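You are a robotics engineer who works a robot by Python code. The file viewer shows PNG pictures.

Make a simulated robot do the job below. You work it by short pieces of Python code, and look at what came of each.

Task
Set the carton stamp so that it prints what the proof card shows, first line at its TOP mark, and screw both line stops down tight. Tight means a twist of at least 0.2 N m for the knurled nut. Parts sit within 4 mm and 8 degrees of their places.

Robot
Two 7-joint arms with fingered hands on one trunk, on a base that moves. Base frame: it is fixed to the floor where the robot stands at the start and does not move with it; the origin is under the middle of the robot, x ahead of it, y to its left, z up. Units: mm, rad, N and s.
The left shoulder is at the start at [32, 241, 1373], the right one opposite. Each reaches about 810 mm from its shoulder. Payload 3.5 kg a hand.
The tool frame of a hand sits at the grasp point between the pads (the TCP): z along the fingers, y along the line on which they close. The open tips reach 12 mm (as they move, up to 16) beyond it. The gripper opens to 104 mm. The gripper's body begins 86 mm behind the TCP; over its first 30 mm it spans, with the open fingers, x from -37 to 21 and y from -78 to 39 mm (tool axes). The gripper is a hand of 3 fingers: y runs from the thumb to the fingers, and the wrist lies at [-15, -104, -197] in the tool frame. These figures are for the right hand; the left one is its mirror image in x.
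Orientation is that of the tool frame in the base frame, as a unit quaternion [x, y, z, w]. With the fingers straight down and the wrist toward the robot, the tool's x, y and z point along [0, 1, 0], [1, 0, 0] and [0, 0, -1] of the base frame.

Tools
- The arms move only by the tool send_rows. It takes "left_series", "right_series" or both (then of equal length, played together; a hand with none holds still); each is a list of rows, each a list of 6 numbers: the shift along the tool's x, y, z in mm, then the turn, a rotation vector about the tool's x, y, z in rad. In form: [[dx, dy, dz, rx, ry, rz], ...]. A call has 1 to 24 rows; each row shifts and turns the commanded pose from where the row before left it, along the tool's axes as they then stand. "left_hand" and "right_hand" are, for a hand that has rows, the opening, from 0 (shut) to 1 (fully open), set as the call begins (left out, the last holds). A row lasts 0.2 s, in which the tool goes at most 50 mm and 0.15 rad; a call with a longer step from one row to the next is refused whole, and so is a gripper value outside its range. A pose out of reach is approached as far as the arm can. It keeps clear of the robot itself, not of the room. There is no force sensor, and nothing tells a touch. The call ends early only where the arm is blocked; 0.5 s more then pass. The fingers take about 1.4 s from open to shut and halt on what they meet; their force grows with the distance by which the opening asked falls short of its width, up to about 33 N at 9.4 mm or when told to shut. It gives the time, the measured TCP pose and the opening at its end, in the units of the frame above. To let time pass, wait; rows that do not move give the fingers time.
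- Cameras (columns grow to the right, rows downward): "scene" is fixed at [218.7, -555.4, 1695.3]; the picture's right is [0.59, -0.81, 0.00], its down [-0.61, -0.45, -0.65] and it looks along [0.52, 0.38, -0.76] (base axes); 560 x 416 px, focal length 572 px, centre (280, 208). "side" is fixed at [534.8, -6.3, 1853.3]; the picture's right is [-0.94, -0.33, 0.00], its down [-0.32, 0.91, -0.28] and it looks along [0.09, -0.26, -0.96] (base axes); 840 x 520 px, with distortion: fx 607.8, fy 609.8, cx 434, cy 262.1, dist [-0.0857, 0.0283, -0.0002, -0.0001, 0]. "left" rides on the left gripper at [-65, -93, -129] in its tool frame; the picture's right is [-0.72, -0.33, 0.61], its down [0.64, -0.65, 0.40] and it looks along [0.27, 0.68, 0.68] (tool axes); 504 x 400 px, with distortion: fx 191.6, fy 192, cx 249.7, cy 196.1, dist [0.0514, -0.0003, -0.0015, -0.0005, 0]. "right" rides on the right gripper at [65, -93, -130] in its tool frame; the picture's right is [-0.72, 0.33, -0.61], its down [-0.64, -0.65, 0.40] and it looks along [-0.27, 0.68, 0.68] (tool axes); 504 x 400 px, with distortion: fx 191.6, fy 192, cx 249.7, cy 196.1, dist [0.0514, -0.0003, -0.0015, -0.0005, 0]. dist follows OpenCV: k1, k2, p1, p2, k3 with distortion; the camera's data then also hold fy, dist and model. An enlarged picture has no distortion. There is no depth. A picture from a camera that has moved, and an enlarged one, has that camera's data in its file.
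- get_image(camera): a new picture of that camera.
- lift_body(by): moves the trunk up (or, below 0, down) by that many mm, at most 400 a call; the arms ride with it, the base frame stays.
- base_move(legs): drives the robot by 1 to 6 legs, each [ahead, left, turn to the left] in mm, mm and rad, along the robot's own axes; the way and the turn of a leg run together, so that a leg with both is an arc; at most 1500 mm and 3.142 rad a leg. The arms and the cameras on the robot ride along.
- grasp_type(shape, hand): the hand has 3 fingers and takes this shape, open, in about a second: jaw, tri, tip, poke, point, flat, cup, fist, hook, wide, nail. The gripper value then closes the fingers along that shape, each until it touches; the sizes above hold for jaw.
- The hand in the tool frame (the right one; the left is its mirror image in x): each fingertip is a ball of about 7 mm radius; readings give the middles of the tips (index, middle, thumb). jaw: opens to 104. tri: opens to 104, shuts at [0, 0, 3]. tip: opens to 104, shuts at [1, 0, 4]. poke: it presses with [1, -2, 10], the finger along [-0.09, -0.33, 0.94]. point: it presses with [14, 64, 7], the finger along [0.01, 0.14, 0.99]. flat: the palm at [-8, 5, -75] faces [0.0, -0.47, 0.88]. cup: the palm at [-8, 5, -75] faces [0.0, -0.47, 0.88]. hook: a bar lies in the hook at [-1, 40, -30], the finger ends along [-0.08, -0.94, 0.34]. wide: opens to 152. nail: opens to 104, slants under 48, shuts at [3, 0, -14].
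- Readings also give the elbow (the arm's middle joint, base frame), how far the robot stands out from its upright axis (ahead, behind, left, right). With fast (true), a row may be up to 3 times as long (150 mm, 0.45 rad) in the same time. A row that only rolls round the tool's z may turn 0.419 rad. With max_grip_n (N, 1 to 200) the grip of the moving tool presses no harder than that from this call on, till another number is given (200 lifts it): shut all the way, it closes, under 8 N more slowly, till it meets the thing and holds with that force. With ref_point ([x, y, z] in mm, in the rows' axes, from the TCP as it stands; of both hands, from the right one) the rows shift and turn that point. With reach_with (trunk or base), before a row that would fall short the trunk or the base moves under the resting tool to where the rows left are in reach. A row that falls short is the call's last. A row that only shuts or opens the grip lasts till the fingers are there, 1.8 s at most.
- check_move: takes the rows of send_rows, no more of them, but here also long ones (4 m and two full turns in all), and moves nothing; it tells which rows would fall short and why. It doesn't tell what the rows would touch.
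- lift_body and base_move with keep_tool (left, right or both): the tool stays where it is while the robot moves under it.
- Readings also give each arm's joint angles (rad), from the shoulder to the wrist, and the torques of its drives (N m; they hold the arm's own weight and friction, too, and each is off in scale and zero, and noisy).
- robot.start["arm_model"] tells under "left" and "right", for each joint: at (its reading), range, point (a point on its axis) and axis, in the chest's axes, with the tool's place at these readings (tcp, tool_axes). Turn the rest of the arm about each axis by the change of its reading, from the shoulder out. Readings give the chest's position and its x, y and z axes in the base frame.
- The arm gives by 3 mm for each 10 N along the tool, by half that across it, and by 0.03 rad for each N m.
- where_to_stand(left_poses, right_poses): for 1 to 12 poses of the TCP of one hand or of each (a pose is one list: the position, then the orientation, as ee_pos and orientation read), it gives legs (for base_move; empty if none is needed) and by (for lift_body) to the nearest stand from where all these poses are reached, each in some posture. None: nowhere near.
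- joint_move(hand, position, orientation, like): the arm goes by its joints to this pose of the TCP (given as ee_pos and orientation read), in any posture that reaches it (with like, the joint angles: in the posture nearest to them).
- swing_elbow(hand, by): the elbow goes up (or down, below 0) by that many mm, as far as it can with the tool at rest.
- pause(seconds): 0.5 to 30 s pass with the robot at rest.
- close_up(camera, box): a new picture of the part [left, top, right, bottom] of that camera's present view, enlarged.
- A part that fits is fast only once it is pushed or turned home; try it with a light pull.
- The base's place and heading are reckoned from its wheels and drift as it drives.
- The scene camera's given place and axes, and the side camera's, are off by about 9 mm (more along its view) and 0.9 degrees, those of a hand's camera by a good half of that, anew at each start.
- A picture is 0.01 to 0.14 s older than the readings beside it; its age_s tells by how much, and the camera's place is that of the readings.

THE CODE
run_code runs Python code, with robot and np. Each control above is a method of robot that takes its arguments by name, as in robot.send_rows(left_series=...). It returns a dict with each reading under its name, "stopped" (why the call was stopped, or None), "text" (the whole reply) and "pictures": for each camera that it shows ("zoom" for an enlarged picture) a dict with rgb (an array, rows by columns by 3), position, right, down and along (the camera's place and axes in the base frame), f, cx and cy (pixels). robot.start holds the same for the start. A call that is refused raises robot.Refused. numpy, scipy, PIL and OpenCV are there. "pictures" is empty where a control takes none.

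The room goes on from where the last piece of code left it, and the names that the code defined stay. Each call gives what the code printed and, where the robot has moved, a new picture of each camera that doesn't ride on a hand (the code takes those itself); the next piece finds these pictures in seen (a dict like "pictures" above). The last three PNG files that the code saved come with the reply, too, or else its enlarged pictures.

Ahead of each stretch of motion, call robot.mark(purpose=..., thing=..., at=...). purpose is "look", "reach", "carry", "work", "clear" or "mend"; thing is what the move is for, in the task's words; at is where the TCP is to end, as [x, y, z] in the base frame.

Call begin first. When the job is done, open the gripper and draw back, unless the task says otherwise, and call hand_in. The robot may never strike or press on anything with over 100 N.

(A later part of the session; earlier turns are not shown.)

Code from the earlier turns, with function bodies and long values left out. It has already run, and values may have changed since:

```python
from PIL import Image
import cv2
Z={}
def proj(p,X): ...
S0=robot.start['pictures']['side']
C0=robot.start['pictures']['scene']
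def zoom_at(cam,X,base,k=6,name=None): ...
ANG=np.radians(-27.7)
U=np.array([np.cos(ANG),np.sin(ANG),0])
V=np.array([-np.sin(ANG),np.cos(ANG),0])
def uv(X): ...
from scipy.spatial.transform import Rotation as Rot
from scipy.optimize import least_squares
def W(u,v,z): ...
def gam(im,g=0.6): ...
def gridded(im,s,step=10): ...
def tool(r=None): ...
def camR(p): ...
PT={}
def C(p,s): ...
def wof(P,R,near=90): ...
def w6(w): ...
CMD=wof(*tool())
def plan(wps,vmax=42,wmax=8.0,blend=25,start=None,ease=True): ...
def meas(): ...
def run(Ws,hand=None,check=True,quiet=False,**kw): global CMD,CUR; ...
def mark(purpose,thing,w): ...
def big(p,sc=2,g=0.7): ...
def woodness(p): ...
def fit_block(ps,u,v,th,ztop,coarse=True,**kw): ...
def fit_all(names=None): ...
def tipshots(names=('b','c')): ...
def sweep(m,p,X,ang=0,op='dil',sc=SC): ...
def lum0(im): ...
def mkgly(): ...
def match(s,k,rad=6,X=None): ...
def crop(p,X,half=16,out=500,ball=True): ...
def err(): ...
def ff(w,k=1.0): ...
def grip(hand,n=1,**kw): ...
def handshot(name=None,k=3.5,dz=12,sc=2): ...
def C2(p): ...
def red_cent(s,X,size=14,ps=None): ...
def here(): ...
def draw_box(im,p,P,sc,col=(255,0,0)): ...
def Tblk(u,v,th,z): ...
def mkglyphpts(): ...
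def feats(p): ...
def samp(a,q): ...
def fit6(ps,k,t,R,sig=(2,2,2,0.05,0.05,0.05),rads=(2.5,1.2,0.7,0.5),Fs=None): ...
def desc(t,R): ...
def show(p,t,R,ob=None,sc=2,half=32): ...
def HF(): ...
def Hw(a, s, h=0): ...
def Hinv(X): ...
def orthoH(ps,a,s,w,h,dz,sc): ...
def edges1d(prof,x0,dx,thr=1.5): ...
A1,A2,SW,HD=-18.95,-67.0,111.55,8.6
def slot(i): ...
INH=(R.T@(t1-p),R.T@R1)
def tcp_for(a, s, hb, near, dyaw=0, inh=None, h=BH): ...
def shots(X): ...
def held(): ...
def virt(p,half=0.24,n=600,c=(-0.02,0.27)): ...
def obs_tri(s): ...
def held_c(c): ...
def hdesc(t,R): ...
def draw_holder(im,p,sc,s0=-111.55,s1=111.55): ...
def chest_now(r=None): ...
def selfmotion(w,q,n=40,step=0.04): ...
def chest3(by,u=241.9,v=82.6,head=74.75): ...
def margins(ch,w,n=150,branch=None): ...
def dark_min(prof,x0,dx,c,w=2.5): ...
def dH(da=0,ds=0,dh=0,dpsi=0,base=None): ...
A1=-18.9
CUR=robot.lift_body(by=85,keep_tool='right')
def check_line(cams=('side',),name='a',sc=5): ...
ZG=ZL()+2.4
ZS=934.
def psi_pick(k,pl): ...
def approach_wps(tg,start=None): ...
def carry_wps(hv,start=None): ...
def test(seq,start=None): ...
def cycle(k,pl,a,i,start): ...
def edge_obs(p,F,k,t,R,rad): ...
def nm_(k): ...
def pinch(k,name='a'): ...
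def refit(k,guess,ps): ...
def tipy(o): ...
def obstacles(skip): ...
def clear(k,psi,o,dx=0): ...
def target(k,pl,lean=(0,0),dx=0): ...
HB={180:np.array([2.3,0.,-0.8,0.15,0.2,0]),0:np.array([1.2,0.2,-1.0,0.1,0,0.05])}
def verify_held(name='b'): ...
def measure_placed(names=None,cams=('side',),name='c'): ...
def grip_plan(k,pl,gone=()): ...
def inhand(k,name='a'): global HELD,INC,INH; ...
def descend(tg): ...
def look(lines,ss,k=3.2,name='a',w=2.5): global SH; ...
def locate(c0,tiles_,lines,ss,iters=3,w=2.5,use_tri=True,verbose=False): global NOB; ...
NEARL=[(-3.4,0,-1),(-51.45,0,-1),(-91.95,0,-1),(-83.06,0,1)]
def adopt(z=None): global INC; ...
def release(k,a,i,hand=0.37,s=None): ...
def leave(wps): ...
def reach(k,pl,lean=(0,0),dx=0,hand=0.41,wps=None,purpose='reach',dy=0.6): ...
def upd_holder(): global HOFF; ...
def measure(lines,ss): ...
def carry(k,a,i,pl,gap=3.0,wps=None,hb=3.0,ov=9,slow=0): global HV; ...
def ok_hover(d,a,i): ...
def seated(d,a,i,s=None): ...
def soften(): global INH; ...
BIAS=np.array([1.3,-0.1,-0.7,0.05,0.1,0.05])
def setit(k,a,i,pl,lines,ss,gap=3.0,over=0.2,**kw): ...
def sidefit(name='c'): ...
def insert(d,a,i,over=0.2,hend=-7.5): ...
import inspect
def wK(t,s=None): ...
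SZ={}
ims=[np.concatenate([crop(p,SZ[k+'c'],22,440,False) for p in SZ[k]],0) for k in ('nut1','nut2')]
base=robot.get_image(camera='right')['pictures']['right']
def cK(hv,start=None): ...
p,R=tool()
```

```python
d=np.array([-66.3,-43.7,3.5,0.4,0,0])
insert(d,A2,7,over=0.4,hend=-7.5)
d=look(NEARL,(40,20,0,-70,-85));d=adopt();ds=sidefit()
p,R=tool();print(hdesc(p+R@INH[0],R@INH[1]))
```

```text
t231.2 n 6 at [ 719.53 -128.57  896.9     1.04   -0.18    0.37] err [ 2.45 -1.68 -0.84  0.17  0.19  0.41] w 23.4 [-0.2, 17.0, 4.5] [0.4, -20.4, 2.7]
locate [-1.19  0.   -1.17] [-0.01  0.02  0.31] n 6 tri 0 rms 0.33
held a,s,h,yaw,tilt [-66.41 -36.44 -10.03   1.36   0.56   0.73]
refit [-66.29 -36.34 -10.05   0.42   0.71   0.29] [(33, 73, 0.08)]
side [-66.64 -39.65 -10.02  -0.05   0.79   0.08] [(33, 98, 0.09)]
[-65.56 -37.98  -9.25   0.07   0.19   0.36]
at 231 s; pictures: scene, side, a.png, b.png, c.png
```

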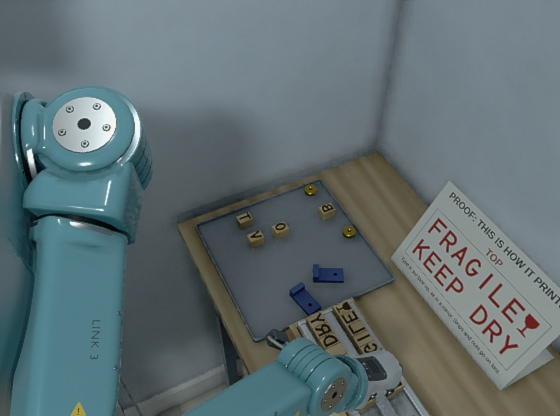

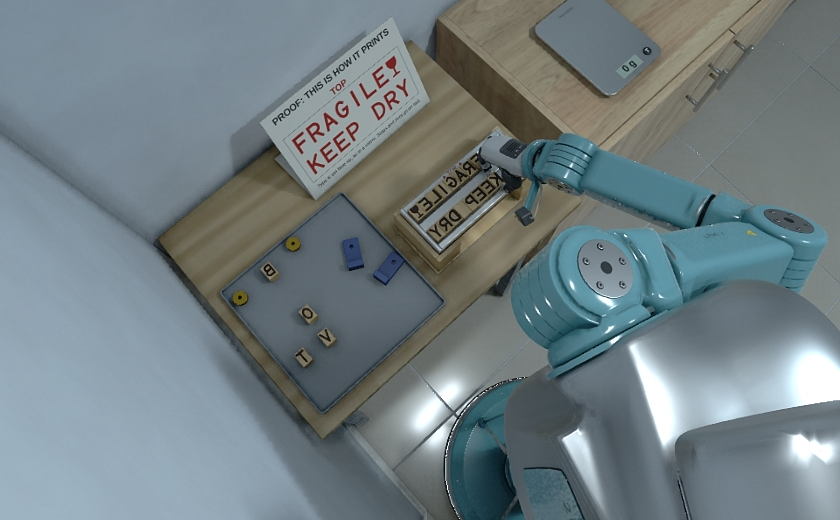

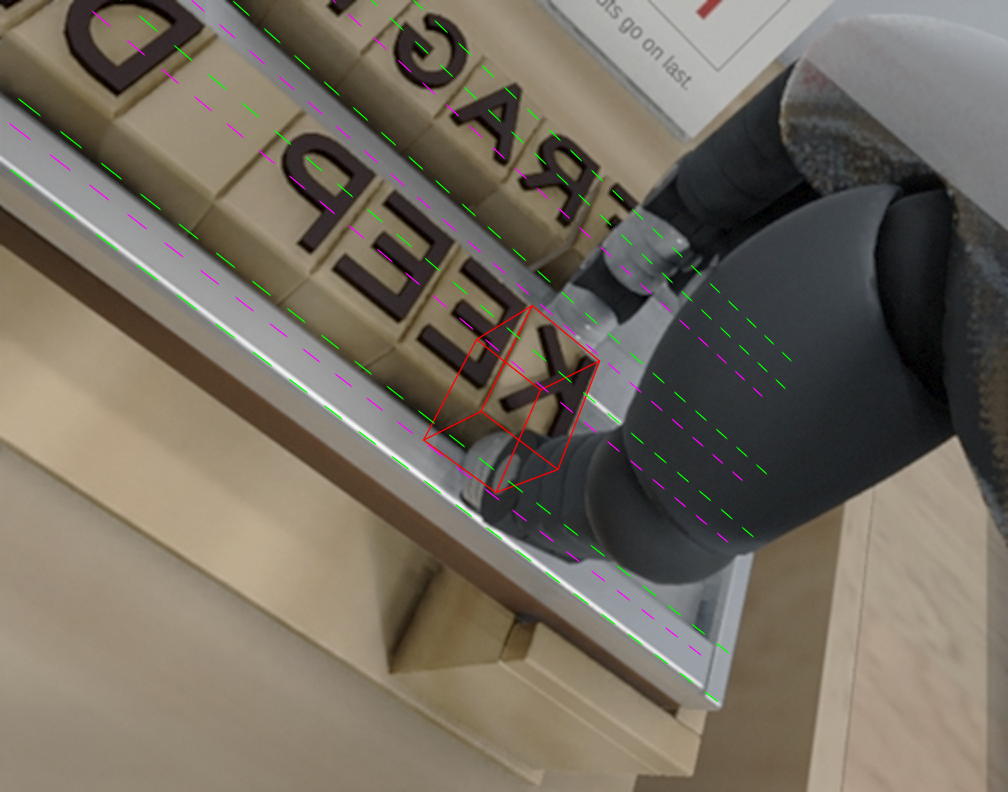

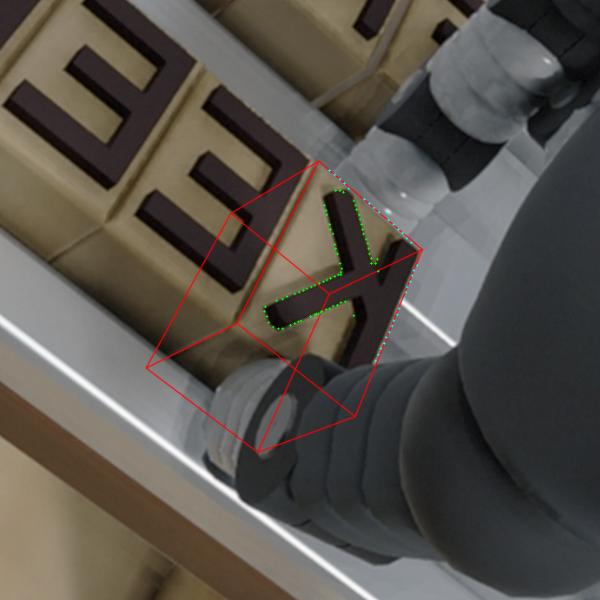

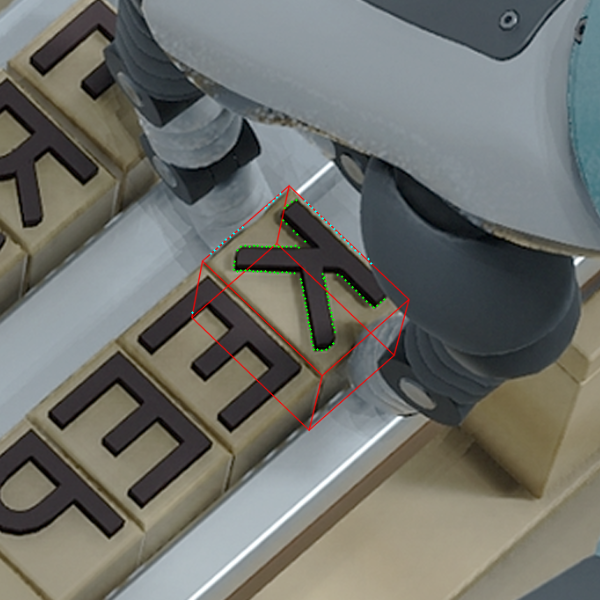

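```python
from scipy.ndimage import map_coordinates
def stop_boxes(D):
    xl,xr,w,T,tl,H,w2,r=D
    return [(np.array([-xl,-w/2,0]),np.array([xr,w/2,T])),(np.array([-xl,-w2/2,T]),np.array([-xl+tl,w2/2,H]))]
def stop_edges(D,step=1.5,fixed=None):
    # returns points, tangents, id
    xl,xr,w,T,tl,H,w2,r=D;P=[];Tn=[];I=[]
    segs=[]
    for sy in (-1,1):
        segs+=[((-xl+tl,sy*w/2,T),(xr,sy*w/2,T),28),((-xl,sy*w/2,0),(xr,sy*w/2,0),34),((xr,sy*w/2,0),(xr,sy*w/2,T),4),
               ((-xl,sy*w2/2,H),(-xl+tl,sy*w2/2,H),7),((-xl,sy*w2/2,0),(-xl,sy*w2/2,H),10),((-xl+tl,sy*w2/2,T),(-xl+tl,sy*w2/2,H),7)]
    segs+=[((xr,-w/2,T),(xr,w/2,T),18),((xr,-w/2,0),(xr,w/2,0),18),((-xl,-w/2,0),(-xl,w/2,0),18),((-xl,-w2/2,H),(-xl,w2/2,H),18),((-xl+tl,-w2/2,H),(-xl+tl,w2/2,H),18)]
    for j,(a,b,n) in enumerate(segs):
        a=np.array(a,float);b=np.array(b,float)
        for f in np.linspace(0.12,0.88,n):P.append(a+(b-a)*f);Tn.append((b-a)/np.linalg.norm(b-a));I.append(j)
    for t in np.linspace(0,2*np.pi,20,endpoint=False):
        P.append(np.array([r*np.cos(t),r*np.sin(t),T]));Tn.append(np.array([-np.sin(t),np.cos(t),0]));I.append(99)
    return np.array(P),np.array(Tn),np.array(I)
def hidden(P,c,boxes,eps=0.25):
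    h=np.zeros(len(P),bool);d=c-P
    for lo,hi in boxes:
        lo=lo+eps;hi=hi-eps
        with np.errstate(all='ignore'):
            t0=(lo-P)/d;t1=(hi-P)/d
        tn=np.minimum(t0,t1).max(1);tf=np.maximum(t0,t1).min(1);h|=(tn<tf)&(tf>0)
    return h
def blueness(p):
    im=p['rgb'].astype(float);return (im[...,2]-im[...,0])/(im[...,2]+im[...,0]+20)
def find_edges(p,X,Tn,rad,chan='lum'):
    # strongest step across the edge, within rad mm
    if '_g' not in p:
        im=np.log(p['rgb'].astype(np.float32)+12);p['_g']=cv2.GaussianBlur(im,(0,0),0.9)
    G=p['_g'];q=proj(p,X);q2=proj(p,X+Tn*0.5);tg=q2-q;ln=np.linalg.norm(tg,axis=1);tg/=ln[:,None]+1e-9;n=np.c_[-tg[:,1],tg[:,0]]
    ppm=p['f']/((X-p['position'])@p['along']);o=np.linspace(-1,1,41)[None]*(rad*ppm)[:,None]
    pr=0
    for k in (-1,0,1):
        S=q[:,None]+o[...,None]*n[:,None]+(k*0.4*ppm)[:,None,None]*tg[:,None]
        pr=pr+np.stack([map_coordinates(G[...,c],[S[...,1],S[...,0]],order=1,mode='nearest') for c in range(3)],-1)/3
    g=np.linalg.norm(np.gradient(pr,axis=1),axis=2)/(rad/20);gw=g*np.exp(-0.5*(np.linspace(-1,1,41)/0.8)**2)
    i=gw.argmax(1);ar=np.arange(len(X));ok=(i>1)&(i<39)&(g[ar,i]>0.18)&(ln/0.5/ppm>0.3)
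    hh,ww=G.shape[:2];ok&=(q[:,0]>4)&(q[:,0]<ww-5)&(q[:,1]>4)&(q[:,1]<hh-5)
    # one side has to be blue
    B=pr[...,2]-pr[...,0];ok&=B.max(1)>0.42
    return q+o[ar,i][:,None]*n,n,ppm,ok
def fit_stop(ps,t,R,D,sig,sigD=None,rads=(2.5,1.5,0.9,0.6),masks=None):
    x=np.zeros(14);D=np.array(D,float);sg=np.r_[sig,np.full(8,1e-4) if sigD is None else sigD]
    def un(x):x=x*sg;return t+R@x[:3],R@Rot.from_rotvec(x[3:6]).as_matrix(),D+x[6:]
    for rad in rads:
        t1,R1,D1=un(x);P,Tn,I=stop_edges(D1);obs=[]
        for j,p in enumerate(ps):
            X=t1+P@R1.T;q,n,ppm,ok=find_edges(p,X,Tn@R1.T,rad);ok&=~hidden(P,R1.T@(p['position']-t1),stop_boxes(D1))
            if masks and masks[j] is not None:ok&=masks[j](P,I)
            obs.append((q,n,ppm,ok))
        def f(x):
            t1,R1,D1=un(x);P=stop_edges(D1)[0];X=t1+P@R1.T
            return np.concatenate([(((proj(p,X[ok])-q[ok])*n[ok]).sum(1)/ppm[ok])/0.2 for p,(q,n,ppm,ok) in zip(ps,obs)]+[x])
        sol=least_squares(f,x,loss='cauchy');x=sol.x
    return (*un(x),obs,([int(o[3].sum()) for o in obs],round(float(np.median(np.abs(sol.fun[:-14]))*0.2),3)))
def Tstop(u,v,z,yaw):
    a=ANG+np.radians(yaw);return W(u,v,z),Rot.from_rotvec([0,0,a]).as_matrix()
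def show_stop(p,t,R,D,ob=None,half=40,out=560,c=(-13,0,6)):
    X=t+R@np.array(c,float);cq=proj(p,X);hp=half*p['f']/((X-p['position'])@p['along']);k=out/2/hp
    M=np.float32([[k,0,out/2-cq[0]*k],[0,k,out/2-cq[1]*k]]);im=np.ascontiguousarray(cv2.warpAffine(gam(p['rgb'],0.7),M,(out,out),flags=cv2.INTER_CUBIC))
    P,Tn,I=stop_edges(D);vis=~hidden(P,R.T@(p['position']-t),stop_boxes(D))
    for q in proj(p,t+P[vis]@R.T):cv2.circle(im,tuple(np.round((q-cq)*k+out/2).astype(int).tolist()),1,(255,0,0),-1)
    if ob is not None:
        for q in ob[0][ob[3]]:cv2.circle(im,tuple(np.round((q-cq)*k+out/2).astype(int).tolist()),1,(0,255,0),-1)
    return im
def sdesc(t,R): return np.r_[uv(t),np.degrees(np.arctan2(R[:,0]@V,R[:,0]@U)),np.degrees(R[2,0]),np.degrees(R[2,1])]
D0=[42,15,27.7,6.5,10.3,17.5,27.4,3.7];STP={};ims=[]
for k,yaw in (('stop1',-28),('stop2',-78)):
    t,R=Tstop(*uv(PT[k])[:2],800,yaw)
    t,R,D1,obs,inf=fit_stop(SZ[k],t,R,D0,(2,2,2,1e-3,1e-3,0.06),np.array([1,1,1,1.5,1,2,1,.4]),rads=(3,2.5,1.5,0.9,0.6))
    STP[k]=(t,R);print(k,sdesc(t,R),D1,inf);ims.append(np.concatenate([show_stop(p,t,R,D1,o,out=520) for p,o in zip(SZ[k],obs)],0))
Image.fromarray(np.concatenate(ims,1)).save('a.png')
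```

```text
stop1 [819.33 124.08 799.94 -27.13  -0.03   1.19] [41.92 15.09 27.65  7.86 10.08 19.63 27.9   3.52] ([231, 226], 0.035)
stop2 [746.8   86.71 798.81 -77.86  -0.87  -0.01] [41.85 14.62 28.01  7.93 10.14 19.33 27.56  3.7 ] ([201, 204], 0.045)
at 231 s; pictures: a.png
```

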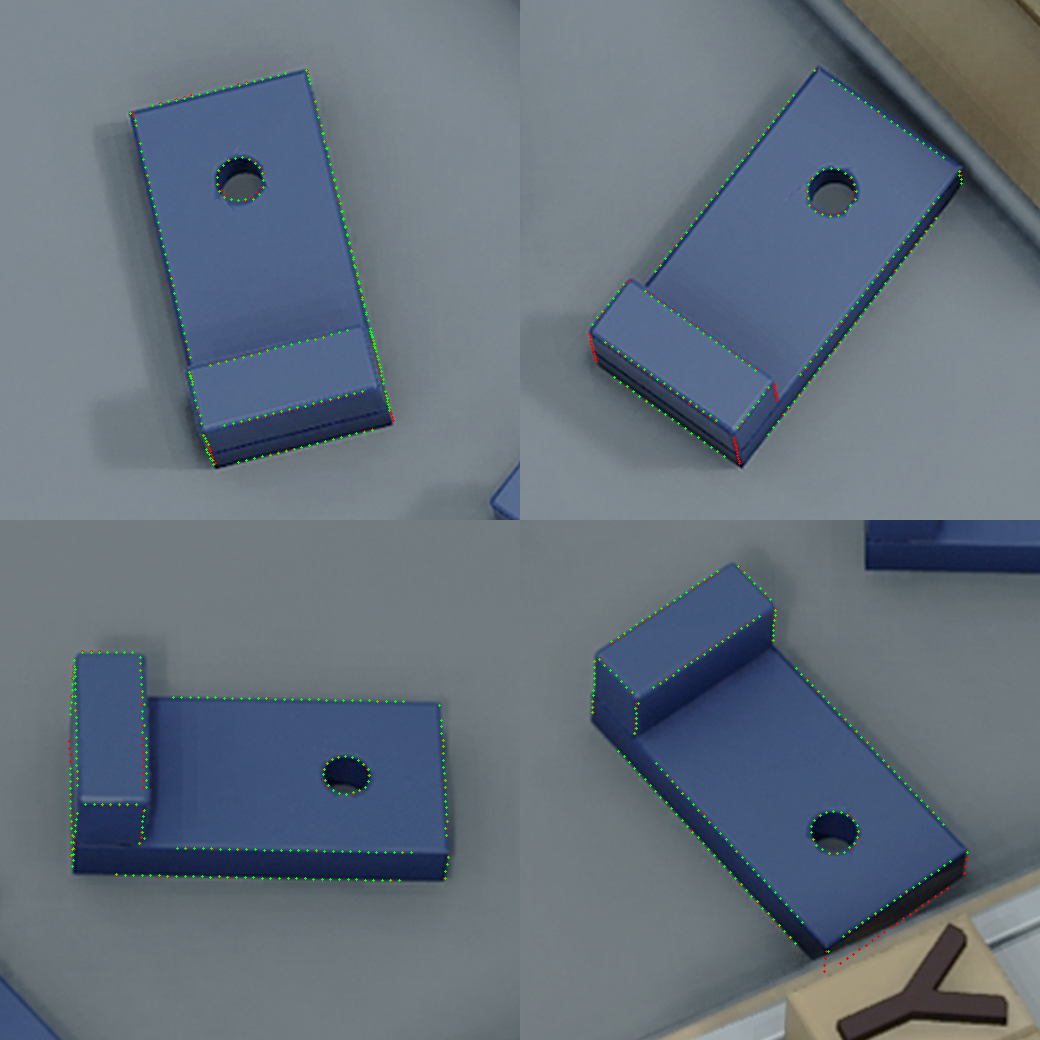

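```python
DS=np.array([42,15,27.9,7.9,10.1,19.5,27.8,3.6])
def stop_tg(k,pl):
    t,R=STP[k];c=uv(t+R@[-37,0,0]);yaw=sdesc(t,R)[3];return w6((c[0],c[1],ZG-0.6,yaw+90+pl))
s0=CMD+[0,0,38,0,0,0]
for k in ('stop1','stop2'):
    for pl in (0,180):
        tg=stop_tg(k,pl)
        for a in (A1,A2):
            h=w6((*Hw(a,-57.3,36),pl+0.8))
            m=(s0+tg)/2;m[1]=85;m[2]=ZS;m2=(h+tg)/2;m2[1]=85;m2[2]=ZS+8
            print(k,pl,a,tg.round(1),test([s0,m,tg+[0,0,38,0,0,0],tg,tg+[0,0,42,0,0,0],m2,h+[0,0,20,0,0,0],h,h-[0,0,20,0,0,0]]))
am=robot.start['arm_model']['right'];print(am if not isinstance(am,dict) else {k:v for k,v in am.items()})
```

```text
stop1 0 -18.9 [786.4 141.  824.1  62.9   0.    0. ] ok
stop1 0 -67.0 [786.4 141.  824.1  62.9   0.    0. ] ok
stop1 180 -18.9 [786.4 141.  824.1 242.9   0.    0. ] ok
stop1 180 -67.0 [786.4 141.  824.1 242.9   0.    0. ] ok
stop2 0 -18.9 [739.  122.9 824.1  12.1   0.    0. ] ok
stop2 0 -67.0 [739.  122.9 824.1  12.1   0.    0. ] (array([728.,  85., 942.,   6.,   0.,   0.]), 'joint 4 at its end (1 is at the shoulder)', ' short by 5.0 mm and 0.0 rad')
stop2 180 -18.9 [739.  122.9 824.1 192.1   0.    0. ] ok
stop2 180 -67.0 [739.  122.9 824.1 192.1   0.    0. ] ok
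{'at': [0.1021, 0.91874, 0.03822, 2.11586, 0.77266, -1.39015, 0.40963], 'range': [[-1.15192, 2.96706], [-0.40143, 2.56563], [-2.56563, 2.56563], [0.03491, 2.51327], [-2.86234, 2.86234], [-2.00713, 2.00713], [-3.00197, 3.00197]], 'point': [[20.0, -173.5, 0.0], [20.0, -240.5, 0.0], [25.6, -312.4, -54.6], [67.1, -480.9, -178.3], [156.0, -465.8, -153.2], [310.4, -391.6, -72.6], [344.9, -391.6, -115.4]], 'axis': [[0.0, -1.0, 0.0], [-0.9948, 0.0, -0.1019], [0.0618, -0.7948, -0.6037], [-0.1189, -0.6064, 0.7862], [0.8153, 0.3924, 0.4259], [0.3104, -0.917, 0.2505], [0.6274, -0.0003, -0.7787]], 'slides': [False, False, False, False, False, False, False], 'tcp': [421.2, -376.6, -266.3], 'tool_axes': [[-0.0004, 1.0, -0.0007], [0.9995, 0.0004, 0.0324], [0.0324, -0.0007, -0.9995]]}
at 231 s; pictures: scene, side
```

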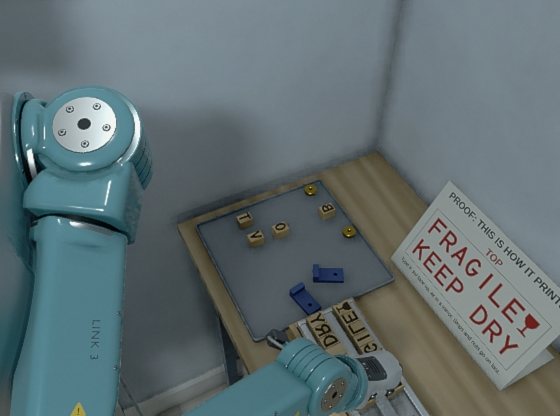

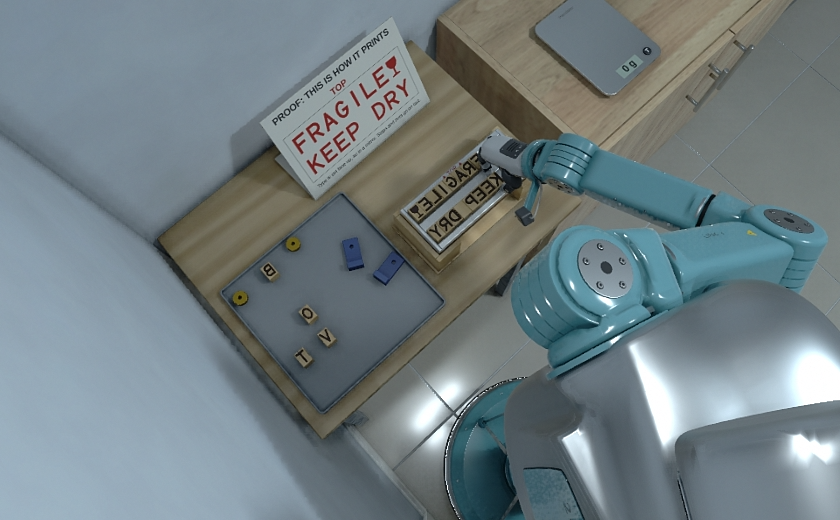

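```python
base=robot.get_image(camera='right')['pictures']['right'];b=C2(base);p,R=tool()
print('cam in tool',R.T@(base['position']-p),R.T@(b['position']-p));print(R.T@camR(b))
CT=(np.array([65,-93,-129.7])+R.T@(b['position']-base['position']),R.T@camR(b))
release('K',A2,7,hand=0.32);OPEN=0.32
tg=stop_tg('stop1',180);t=tg-BIAS;pre=t+[0,0,24,0,0,0]
rise=np.array([CMD+[0,0,9,0,0,0],CMD+[0,0,24,0,0,0]]);u2=rise[-1].copy();u2[2]=ZS+4;u2[3]+=3
m=w6((775,85,ZS+2,195));top=t+[0,0,44,-4,0,0]
P=plan([u2,m,top,pre],blend=20,start=rise[-1],wmax=8.4);print(len(P));print(P.round())
print(test(list(rise)+list(P[::2])))
```

```text
cam in tool [  66.03  -93.27 -130.42] [  65.34  -96.87 -131.  ]
[[-0.71 -0.64 -0.28]
 [ 0.32 -0.65  0.68]
 [-0.62  0.4   0.67]]
t232.7 n 1 at [ 718.44 -128.01  897.      1.04   -0.24    0.27] err [ 1.37 -1.12 -0.74  0.17  0.13  0.31] w 32.0 [-0.5, 23.9, 5.9] [-0.1, -25.4, 2.8]
31
[[ 718. -125.  934.    5.   -0.   -0.]
 [ 720. -116.  937.   13.   -0.   -0.]
 [ 722. -107.  938.   22.   -0.   -0.]
 [ 725.  -98.  938.   30.   -0.   -0.]
 [ 727.  -89.  938.   38.   -0.   -0.]
 [ 730.  -80.  938.   46.   -0.   -0.]
 [ 732.  -71.  937.   54.   -0.   -0.]
 [ 735.  -62.  937.   62.   -0.   -0.]
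 [ 737.  -53.  937.   71.   -0.   -0.]
 [ 740.  -44.  937.   79.   -0.   -0.]
 [ 742.  -35.  937.   87.   -0.   -0.]
 [ 745.  -26.  937.   95.   -0.   -0.]
 [ 747.  -17.  937.  103.   -0.   -0.]
 [ 750.   -8.  937.  111.   -0.   -0.]
 [ 752.    1.  937.  120.   -0.   -0.]
 [ 755.   10.  937.  128.   -0.   -0.]
 [ 757.   19.  937.  136.   -0.   -0.]
 [ 760.   28.  937.  144.   -0.   -0.]
 [ 762.   38.  936.  152.   -0.   -0.]
 [ 765.   47.  936.  160.   -0.   -0.]
 [ 767.   56.  936.  169.   -0.   -0.]
 [ 769.   65.  936.  177.   -0.   -0.]
 [ 772.   74.  935.  185.   -0.   -0.]
 [ 774.   83.  932.  193.   -0.   -0.]
 [ 776.   93.  926.  201.   -0.   -0.]
 [ 778.  103.  914.  209.   -0.   -0.]
 [ 780.  114.  901.  218.   -0.   -0.]
 [ 782.  124.  889.  226.   -0.   -0.]
 [ 784.  134.  876.  234.   -0.   -0.]
 [ 785.  141.  862.  240.   -0.   -0.]
 [ 785.  141.  849.  243.   -0.   -0.]]
ok
at 233 s; pictures: scene, side
```

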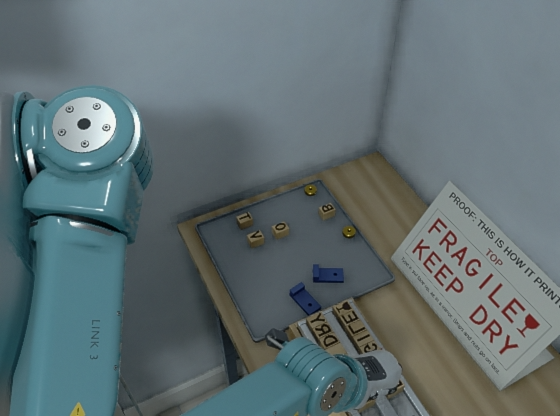

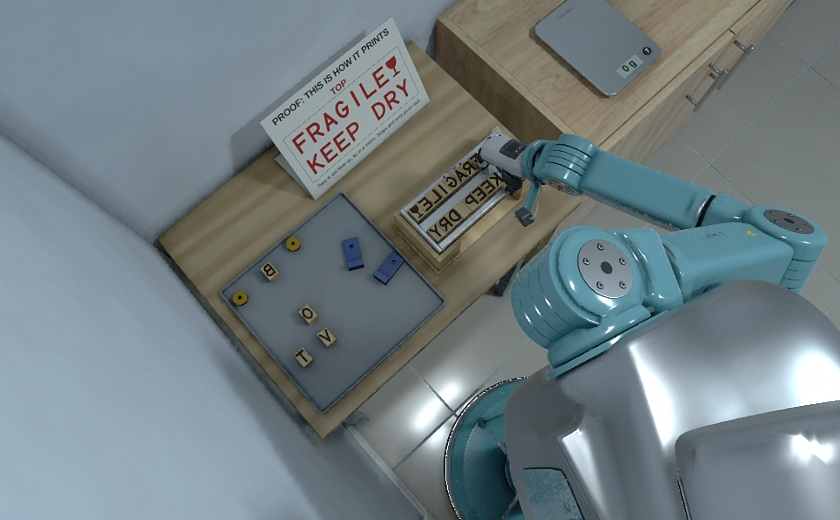

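```python
mark('reach','line stop',tg)
run(np.vstack([rise,P[:7]]),quiet=True);run(P[7:],hand=0.41);OPEN=0.41
print(CUR['right_joint angles'],uv(CUR['right_elbow']))
def handpic(X=None,k=4):
    # hand camera pictures whose pose is tied to the tool reading
    base=robot.get_image(camera='right')['pictures']['right'];b=C2(base);p,R=tool()
    pc=p+R@CT[0];Rc=R@CT[1];dR=Rc@camR(b).T;o=b['position'].copy()
    def tie(q):
        q=dict(q);q['position']=pc+dR@(q['position']-o)
        for n in ('right','down','along'):q[n]=dR@q[n]
        return q
    bt=tie(b)
    return bt,(lambda X,k=k: tie(C2(zoom_at('right',X,bt,k)))),(R.T@(o-pc),np.degrees(Rot.from_matrix(dR).as_rotvec()))
bt,zf,inf=handpic();print(inf)
t0,R0=STP['stop1'];z=zf(t0+R0@[-13,0,8],3.5)
t1,R1,D1,obs,inf=fit_stop([z],t0,R0,DS,(2,2,0.7,2e-3,2e-3,0.02),rads=(3.5,2.5,1.5,0.9,0.6));print(sdesc(t1,R1),sdesc(t0,R0),inf)
p,R=tool();print('lip top in tool',R.T@(t1+R1@[-37,0,19.5]-p),'yaw',meas()[3]-270-sdesc(t1,R1)[3])
Image.fromarray(show_stop(z,t1,R1,DS,obs[0],out=800,half=50)).save('a.png')
```

```text
t240.3 n 24 at [789.18 139.54 848.9  243.08   0.23   0.23] err [ 4.09 -1.52  0.14  0.27  0.33  0.28] w 42.8 [0.7, 27.7, 4.6] [-0.8, -29.8, 3.3]
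[0.003, 1.138, -0.396, 1.454, 1.307, -1.744, -2.902] [ 746.54    4.99 1179.8 ]
(array([-1.15, -0.14, -0.02]), array([-0.03,  0.08,  0.06]))
[820.73 123.51 798.95 -26.46   1.7    0.1 ] [819.33 124.08 799.94 -27.13  -0.03   1.19] ([169], 0.044)
lip top in tool [-2.12  0.18 31.56] yaw -0.45523694836922957
at 240 s; pictures: scene, side, a.png
```

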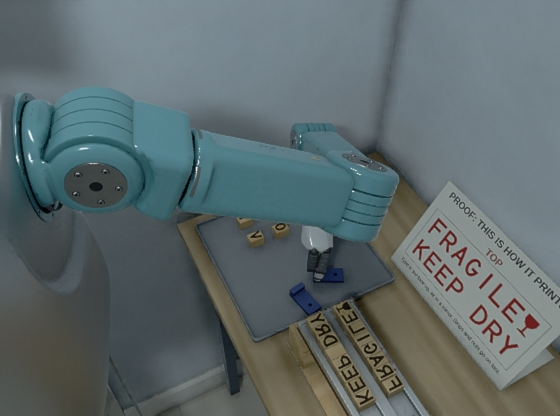

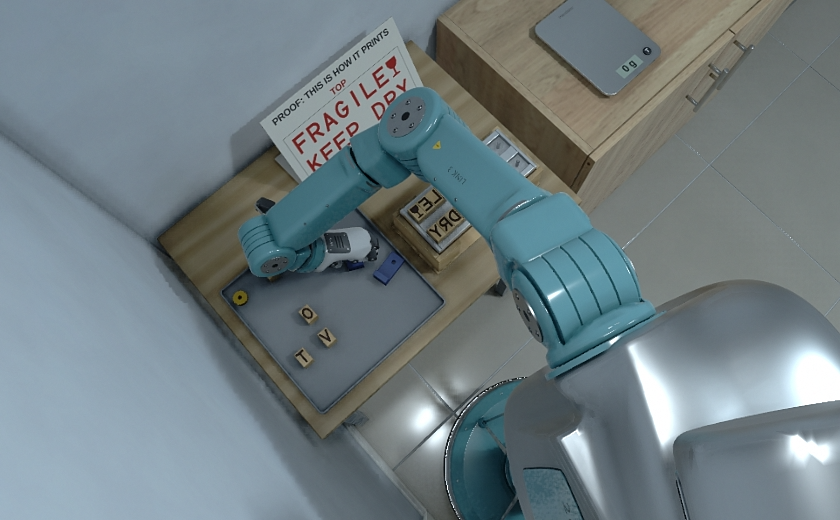

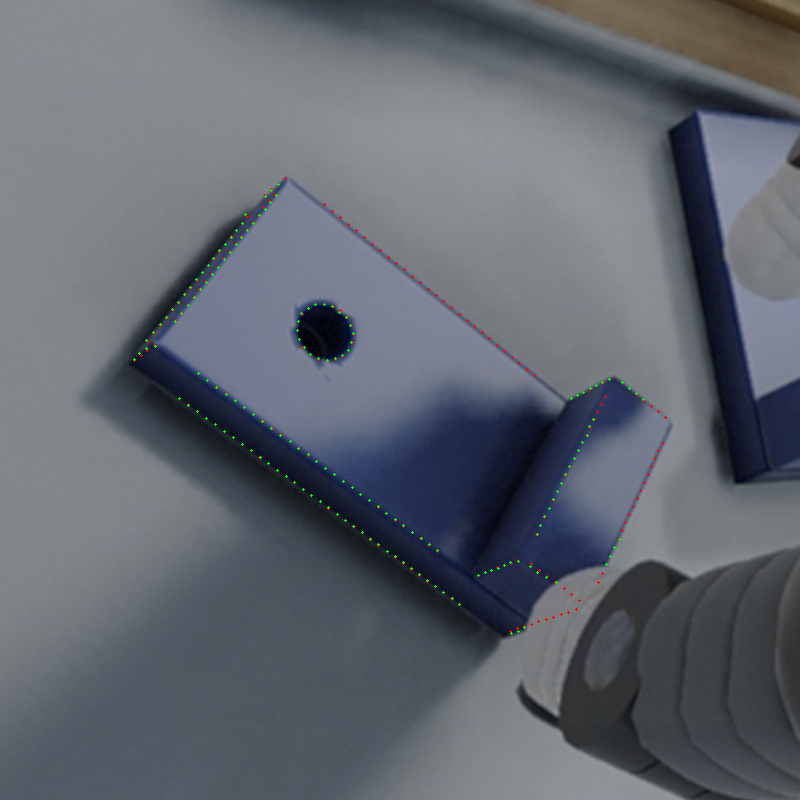

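```python
src=inspect.getsource(find_edges).replace('B.max(1)>0.42','B.max(1)>0.2');exec(src)
def fit_stop(ps,t,R,D,sig,sigD=None,rads=(2.5,1.5,0.9,0.6),masks=None):
    x=np.zeros(14);D=np.array(D,float);sg=np.r_[sig,np.full(8,1e-4) if sigD is None else sigD]
    def un(x):x=x*sg;return t+R@x[:3],R@Rot.from_rotvec(x[3:6]).as_matrix(),D+x[6:]
    for rad in rads:
        t1,R1,D1=un(x);P,Tn,I=stop_edges(D1);obs=[]
        for j,p in enumerate(ps):
            X=t1+P@R1.T;q,n,ppm,ok=find_edges(p,X,Tn@R1.T,rad);ok&=~hidden(P,R1.T@(p['position']-t1),stop_boxes(D1))
            if masks and masks[j] is not None:ok&=masks[j](P,I)
            obs.append((q,n,ppm,ok))
        def f(x):
            t1,R1,D1=un(x);P=stop_edges(D1)[0];X=t1+P@R1.T;sc=max(0.2,rad/4)
            r=np.concatenate([(((proj(p,X[ok])-q[ok])*n[ok]).sum(1)/ppm[ok])/sc for p,(q,n,ppm,ok) in zip(ps,obs)])
            return np.r_[0.5*np.sign(r)*np.sqrt(np.log1p(r*r)),x]
        sol=least_squares(f,x);x=sol.x
    return (*un(x),obs,([int(o[3].sum()) for o in obs],round(float(np.median(np.abs(sol.fun[:-14]))*0.4),3)))
def flat(t,R,z=None):
    d=sdesc(t,R);return Tstop(d[0],d[1],d[2] if z is None else z,d[3])
t0,R0=flat(*STP['stop1'],799.3)
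t1,R1,D1,obs,inf=fit_stop([z],t0,R0,DS,(2,2,0.7,3e-3,3e-3,0.02),rads=(3.5,2.5,1.5,0.9,0.6));print(sdesc(t1,R1),inf)
p,R=tool();L=R.T@(t1+R1@[-37,0,19.5]-p);print('lip top in tool',L)
def down_to(L,want,dpsi=0):
    p,R=tool();mv=uv(R@(L-np.array(want)));t=CMD+np.r_[mv,dpsi,0,0];h=-mv[2];print('move',mv)
    if np.linalg.norm(mv[:2])>6 or not 18<h<34:raise RuntimeError('odd')
    run([t+[0,0,h*0.72,0,0,0],t+[0,0,h*0.33,0,0,0],t+[0,0,h*0.08,0,0,0],t],check=False)
down_to(L,(-0.5,-0.7,5.4))
bt,zf,inf=handpic();z=zf(t1+R1@[-13,0,8],3.2)
t2,R2,D1,obs,inf=fit_stop([z],t1,R1,DS,(2,2,0.7,3e-3,3e-3,0.02),rads=(2.5,1.5,0.9,0.6));print(sdesc(t2,R2),inf)
p,R=tool();L=R.T@(t2+R2@[-37,0,19.5]-p);print('lip top in tool',L)
Image.fromarray(show_stop(z,t2,R2,DS,obs[0],out=800,half=50)).save('a.png')
```

```text
[820.67 123.63 799.06 -27.14   0.05   0.  ] ([213], 0.061)
lip top in tool [-1.69 -0.37 30.37]
move [ -1.3    0.14 -24.96]
t241.3 n 4 at [785.09 140.66 822.5  242.93  -0.     0.23] err [ 1.3  -0.54 -1.3   0.11  0.1   0.28] w 42.8 [0.7, 27.7, 4.6] [-0.8, -29.8, 3.3]
[819.24 123.8  798.52 -27.05   0.07   0.05] ([218], 0.05)
lip top in tool [ 1.05 -0.51  4.53]
at 241 s; pictures: scene, side, a.png
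```

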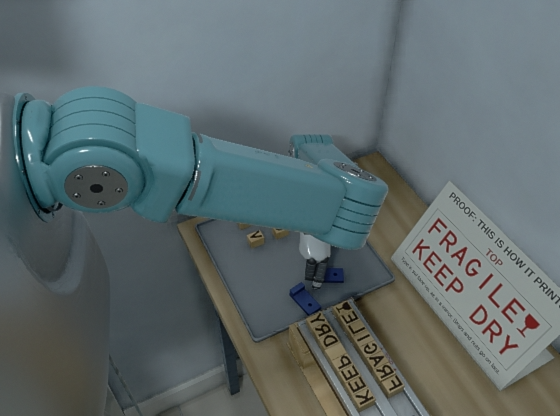

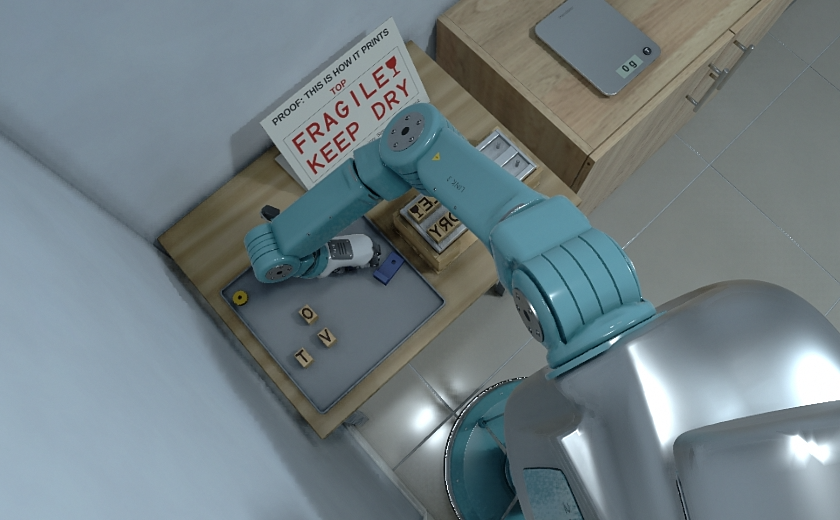

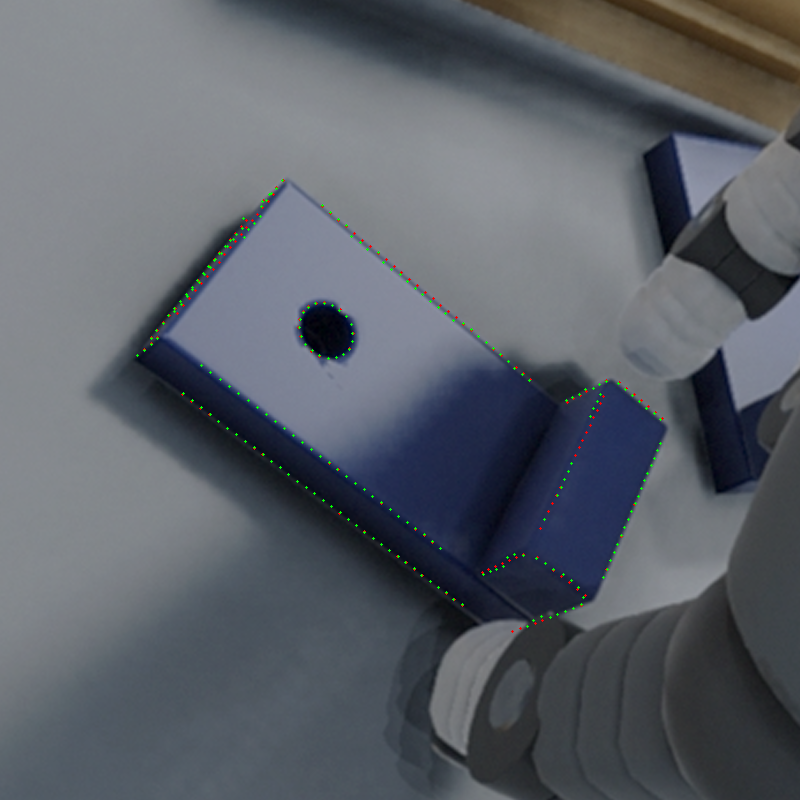

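```python
grip(0.0,max_grip_n=16)
def stop_in_hand(t,R,sig=(1,2,0.7,0.02,0.02,0.04),rads=(2.5,1.5,0.9,0.6),name='a'):
    global SIN,HP
    bt,zf,inf=handpic();z=zf(t+R@[-13,0,8],3.2);HP=(bt,zf,z)
    t2,R2,D1,obs,inf=fit_stop([z],t,R,DS,sig,rads=rads,masks=[lambda P,I:~((P[:,0]<-27)&(P[:,1]<-6))])
    p,Rt=tool();SIN=(Rt.T@(t2-p),Rt.T@R2)
    print('stop',sdesc(t2,R2),inf,'lip top in tool',Rt.T@(t2+R2@[-37,0,19.5]-p),'hole',SIN[0])
    Image.fromarray(show_stop(z,t2,R2,DS,obs[0],out=800,half=50)).save(name+'.png');return t2,R2
t3,R3=stop_in_hand(t2,R2)
print(SIN[1])
```

```text
t243.0 n 1 at [785.09 140.66 822.6  242.93  -0.     0.23] err [ 1.3  -0.54 -1.2   0.11  0.1   0.28] w 24.3 [2.1, 17.8, 4.4] [0.6, -19.5, 3.5]
stop [819.72 123.54 798.07 -23.83   0.56   2.06] ([186], 0.089) lip top in tool [1.53 2.27 5.41] hole [38.58 -0.6  24.6 ]
[[ 1.   -0.06 -0.01]
 [-0.06 -1.    0.04]
 [-0.01 -0.04 -1.  ]]
at 243 s; pictures: scene, side, a.png
```

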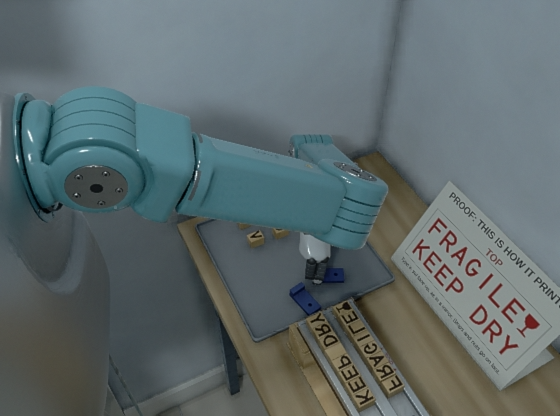

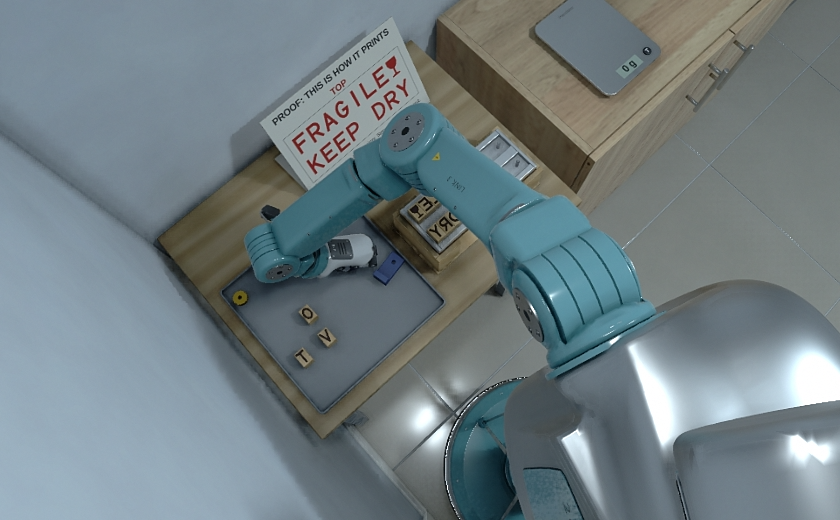

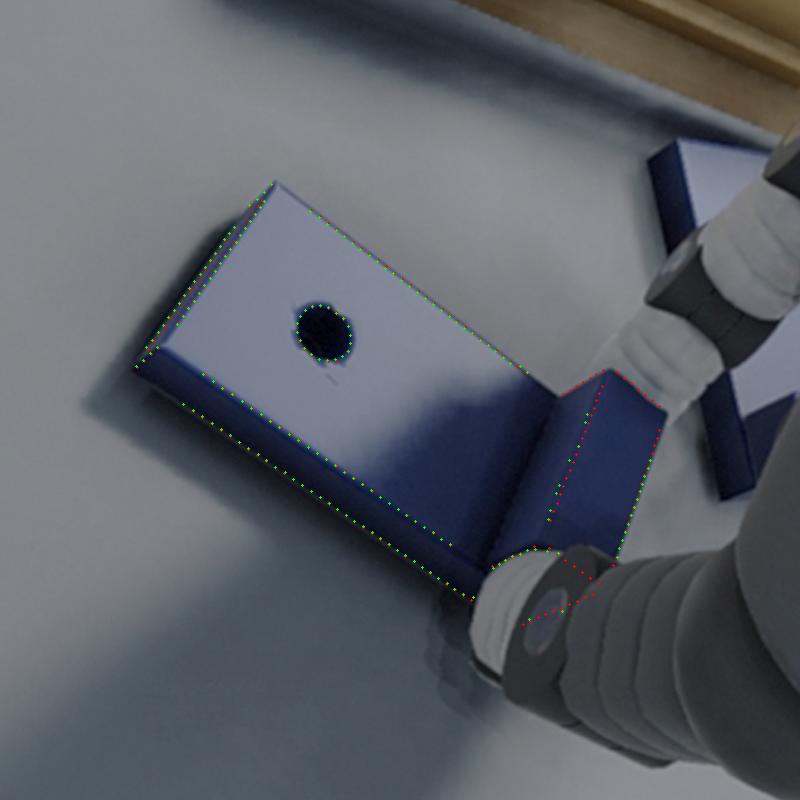

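```python
t3,R3=stop_in_hand(*flat(t3,R3,798.5),sig=(1,2,0.15,0.004,0.004,0.04))
SS=-94.3
def tcp_stop(a,s,h,dyaw=0,level=1.0):
    X=Hw(a,s,h);t,Rs=Tstop(X[0],X[1],X[2],HF()[1]-90+dyaw);Rt=Rs@SIN[1].T
    return wof(t-Rt@SIN[0],Rt,180)
HV=tcp_stop(A2,SS,36)-HB[180];print(HV,tcp_stop(A2,SS,-HD))
up=CMD+[0,0,45,0,0,0];m=up+(HV-up)*0.25;m[2]=ZS+4;top=HV+[0,0,10,0,0,0]
P=plan([CMD+[0,0,12,0,0,0],up,m,top,HV],blend=14,vmax=32);P=np.vstack([CMD+[0,0,5,0,0,0],P]);print(P.round())
mark('carry','line stop',tcp_stop(A2,SS,-HD));run(P)
p,R=tool();t4,R4=stop_in_hand(p+R@SIN[0],R@SIN[1],sig=(1,1,1,0.02,0.08,0.03),rads=(3,2,1.2,0.8,0.6))
print(Hinv(uv(t4)))
Image.fromarray(big(HP[1](W(*Hw(-45,-80,0)),2.2),2)).save('b.png')
```

```text
stop [819.73 123.33 798.49 -24.16   0.07   0.07] ([185], 0.044) lip top in tool [1.75 1.55 4.67] hole [38.69 -0.42 24.18]
[ 718.15 -143.07  940.62  177.85    0.27    0.03] [ 719.26 -144.71  895.29  178.      0.27    0.03]
[[ 784.  141.  829.  243.   -0.   -0.]
 [ 784.  141.  841.  243.   -0.   -0.]
 [ 783.  137.  872.  242.   -0.   -0.]
 [ 778.  115.  894.  237.   -0.   -0.]
 [ 773.   92.  916.  232.   -0.   -0.]
 [ 767.   69.  936.  226.   -0.   -0.]
 [ 760.   38.  940.  219.    0.   -0.]
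 [ 753.    7.  942.  212.    0.   -0.]
 [ 746.  -23.  944.  205.    0.   -0.]
 [ 739.  -54.  945.  198.    0.    0.]
 [ 732.  -85.  947.  191.    0.    0.]
 [ 724. -116.  949.  184.    0.    0.]
 [ 719. -139.  949.  179.    0.    0.]
 [ 718. -143.  941.  178.    0.    0.]]
t246.4 n 14 at [ 718.79 -145.67  940.8   177.96    0.34    0.33] err [ 0.64 -2.6   0.18  0.11  0.07  0.3 ] w 23.1 [0.2, 18.0, 3.7] [0.6, -19.5, 3.5]
stop [ 717.54 -183.22  915.62  -91.51   -3.45    0.77] ([189], 0.031) lip top in tool [1.79 0.49 3.5 ] hole [37.42 -0.23 25.4 ]
[-67.67 -94.1   35.89]
at 246 s; pictures: scene, side, a.png, b.png
```

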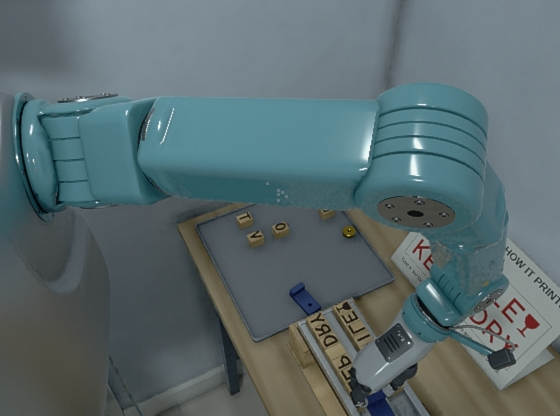

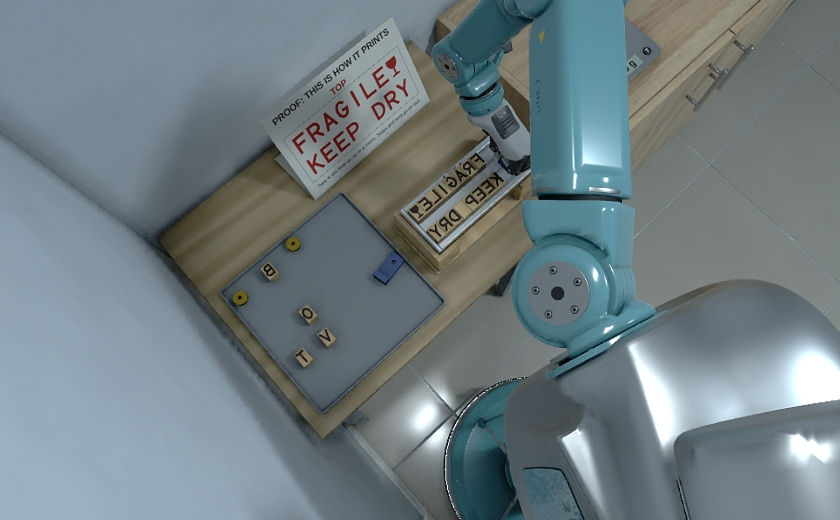

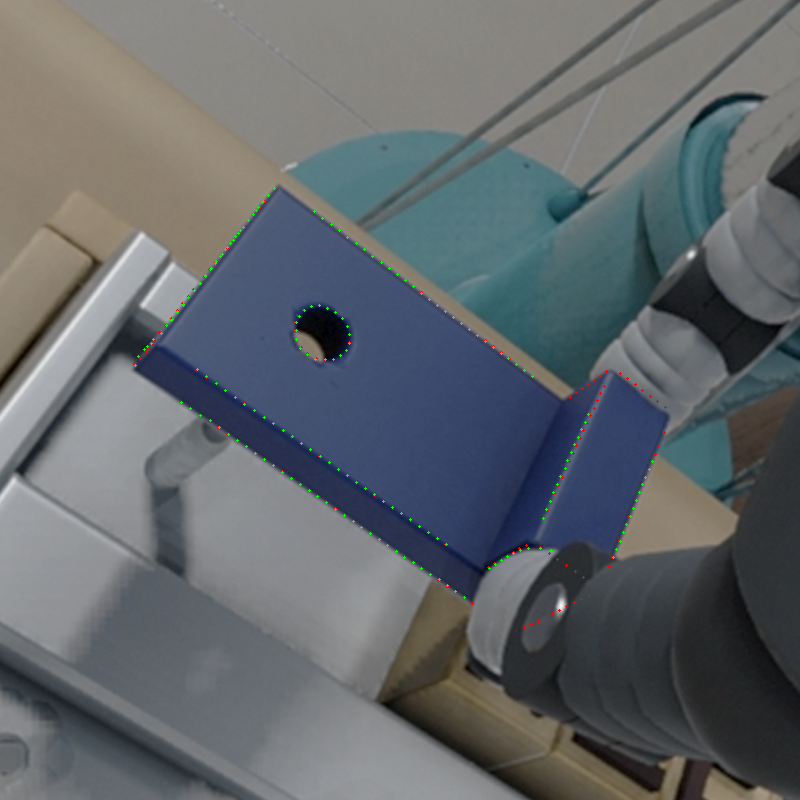

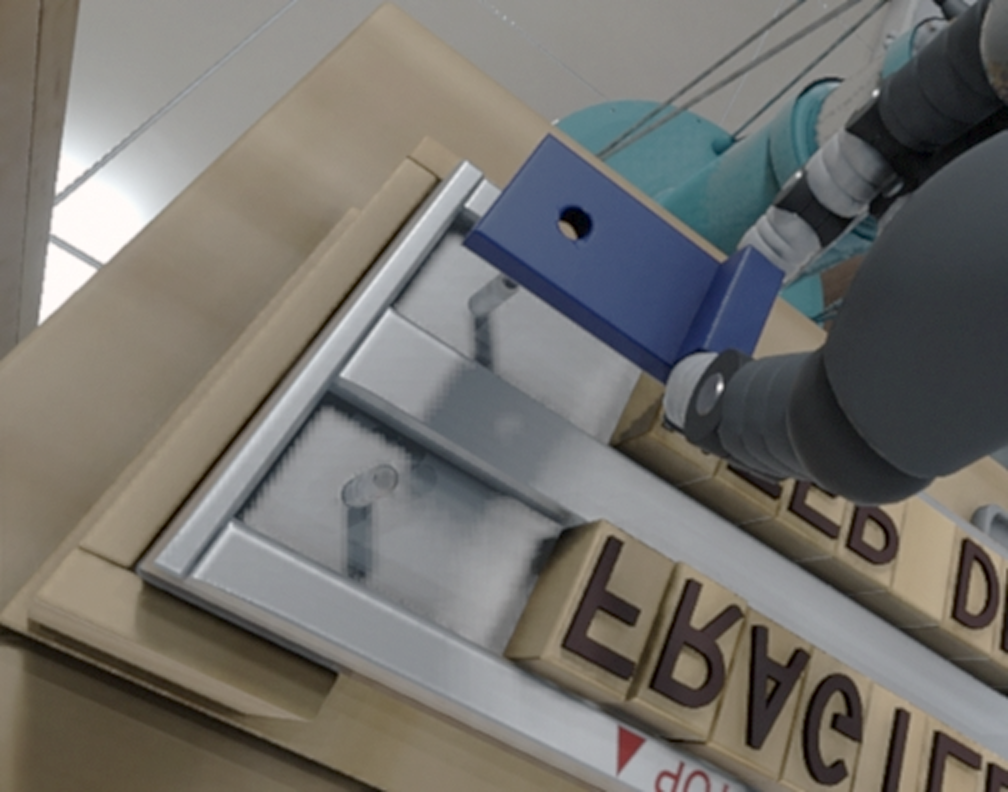

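```python
bt,zf,z=HP
tiles=[zf(W(*Hw(a,s,0)),4.5) for a,s in ((-19,-97),(-67,-97),(-43,-108),(-5,-100),(0,-20),(-43,-60))]
HT=[bt]+tiles
ims=[]
for h in (0,9.9):
    ims.append(np.concatenate([gridded(orthoH(ps,-45,-90,70,110,h,7),7,5) for ps in (HT,Z['Hside'][:1])],1))
Image.fromarray(ims[0]).save('a.png');Image.fromarray(ims[1]).save('b.png')
Image.fromarray(np.concatenate([crop(tiles[0],W(*Hw(A1,SS,2)),18,520,False),crop(tiles[1],W(*Hw(A2,SS,2)),18,520,False)],1)).save('c.png')
```

```text
at 246 s; pictures: a.png, b.png, c.png
```

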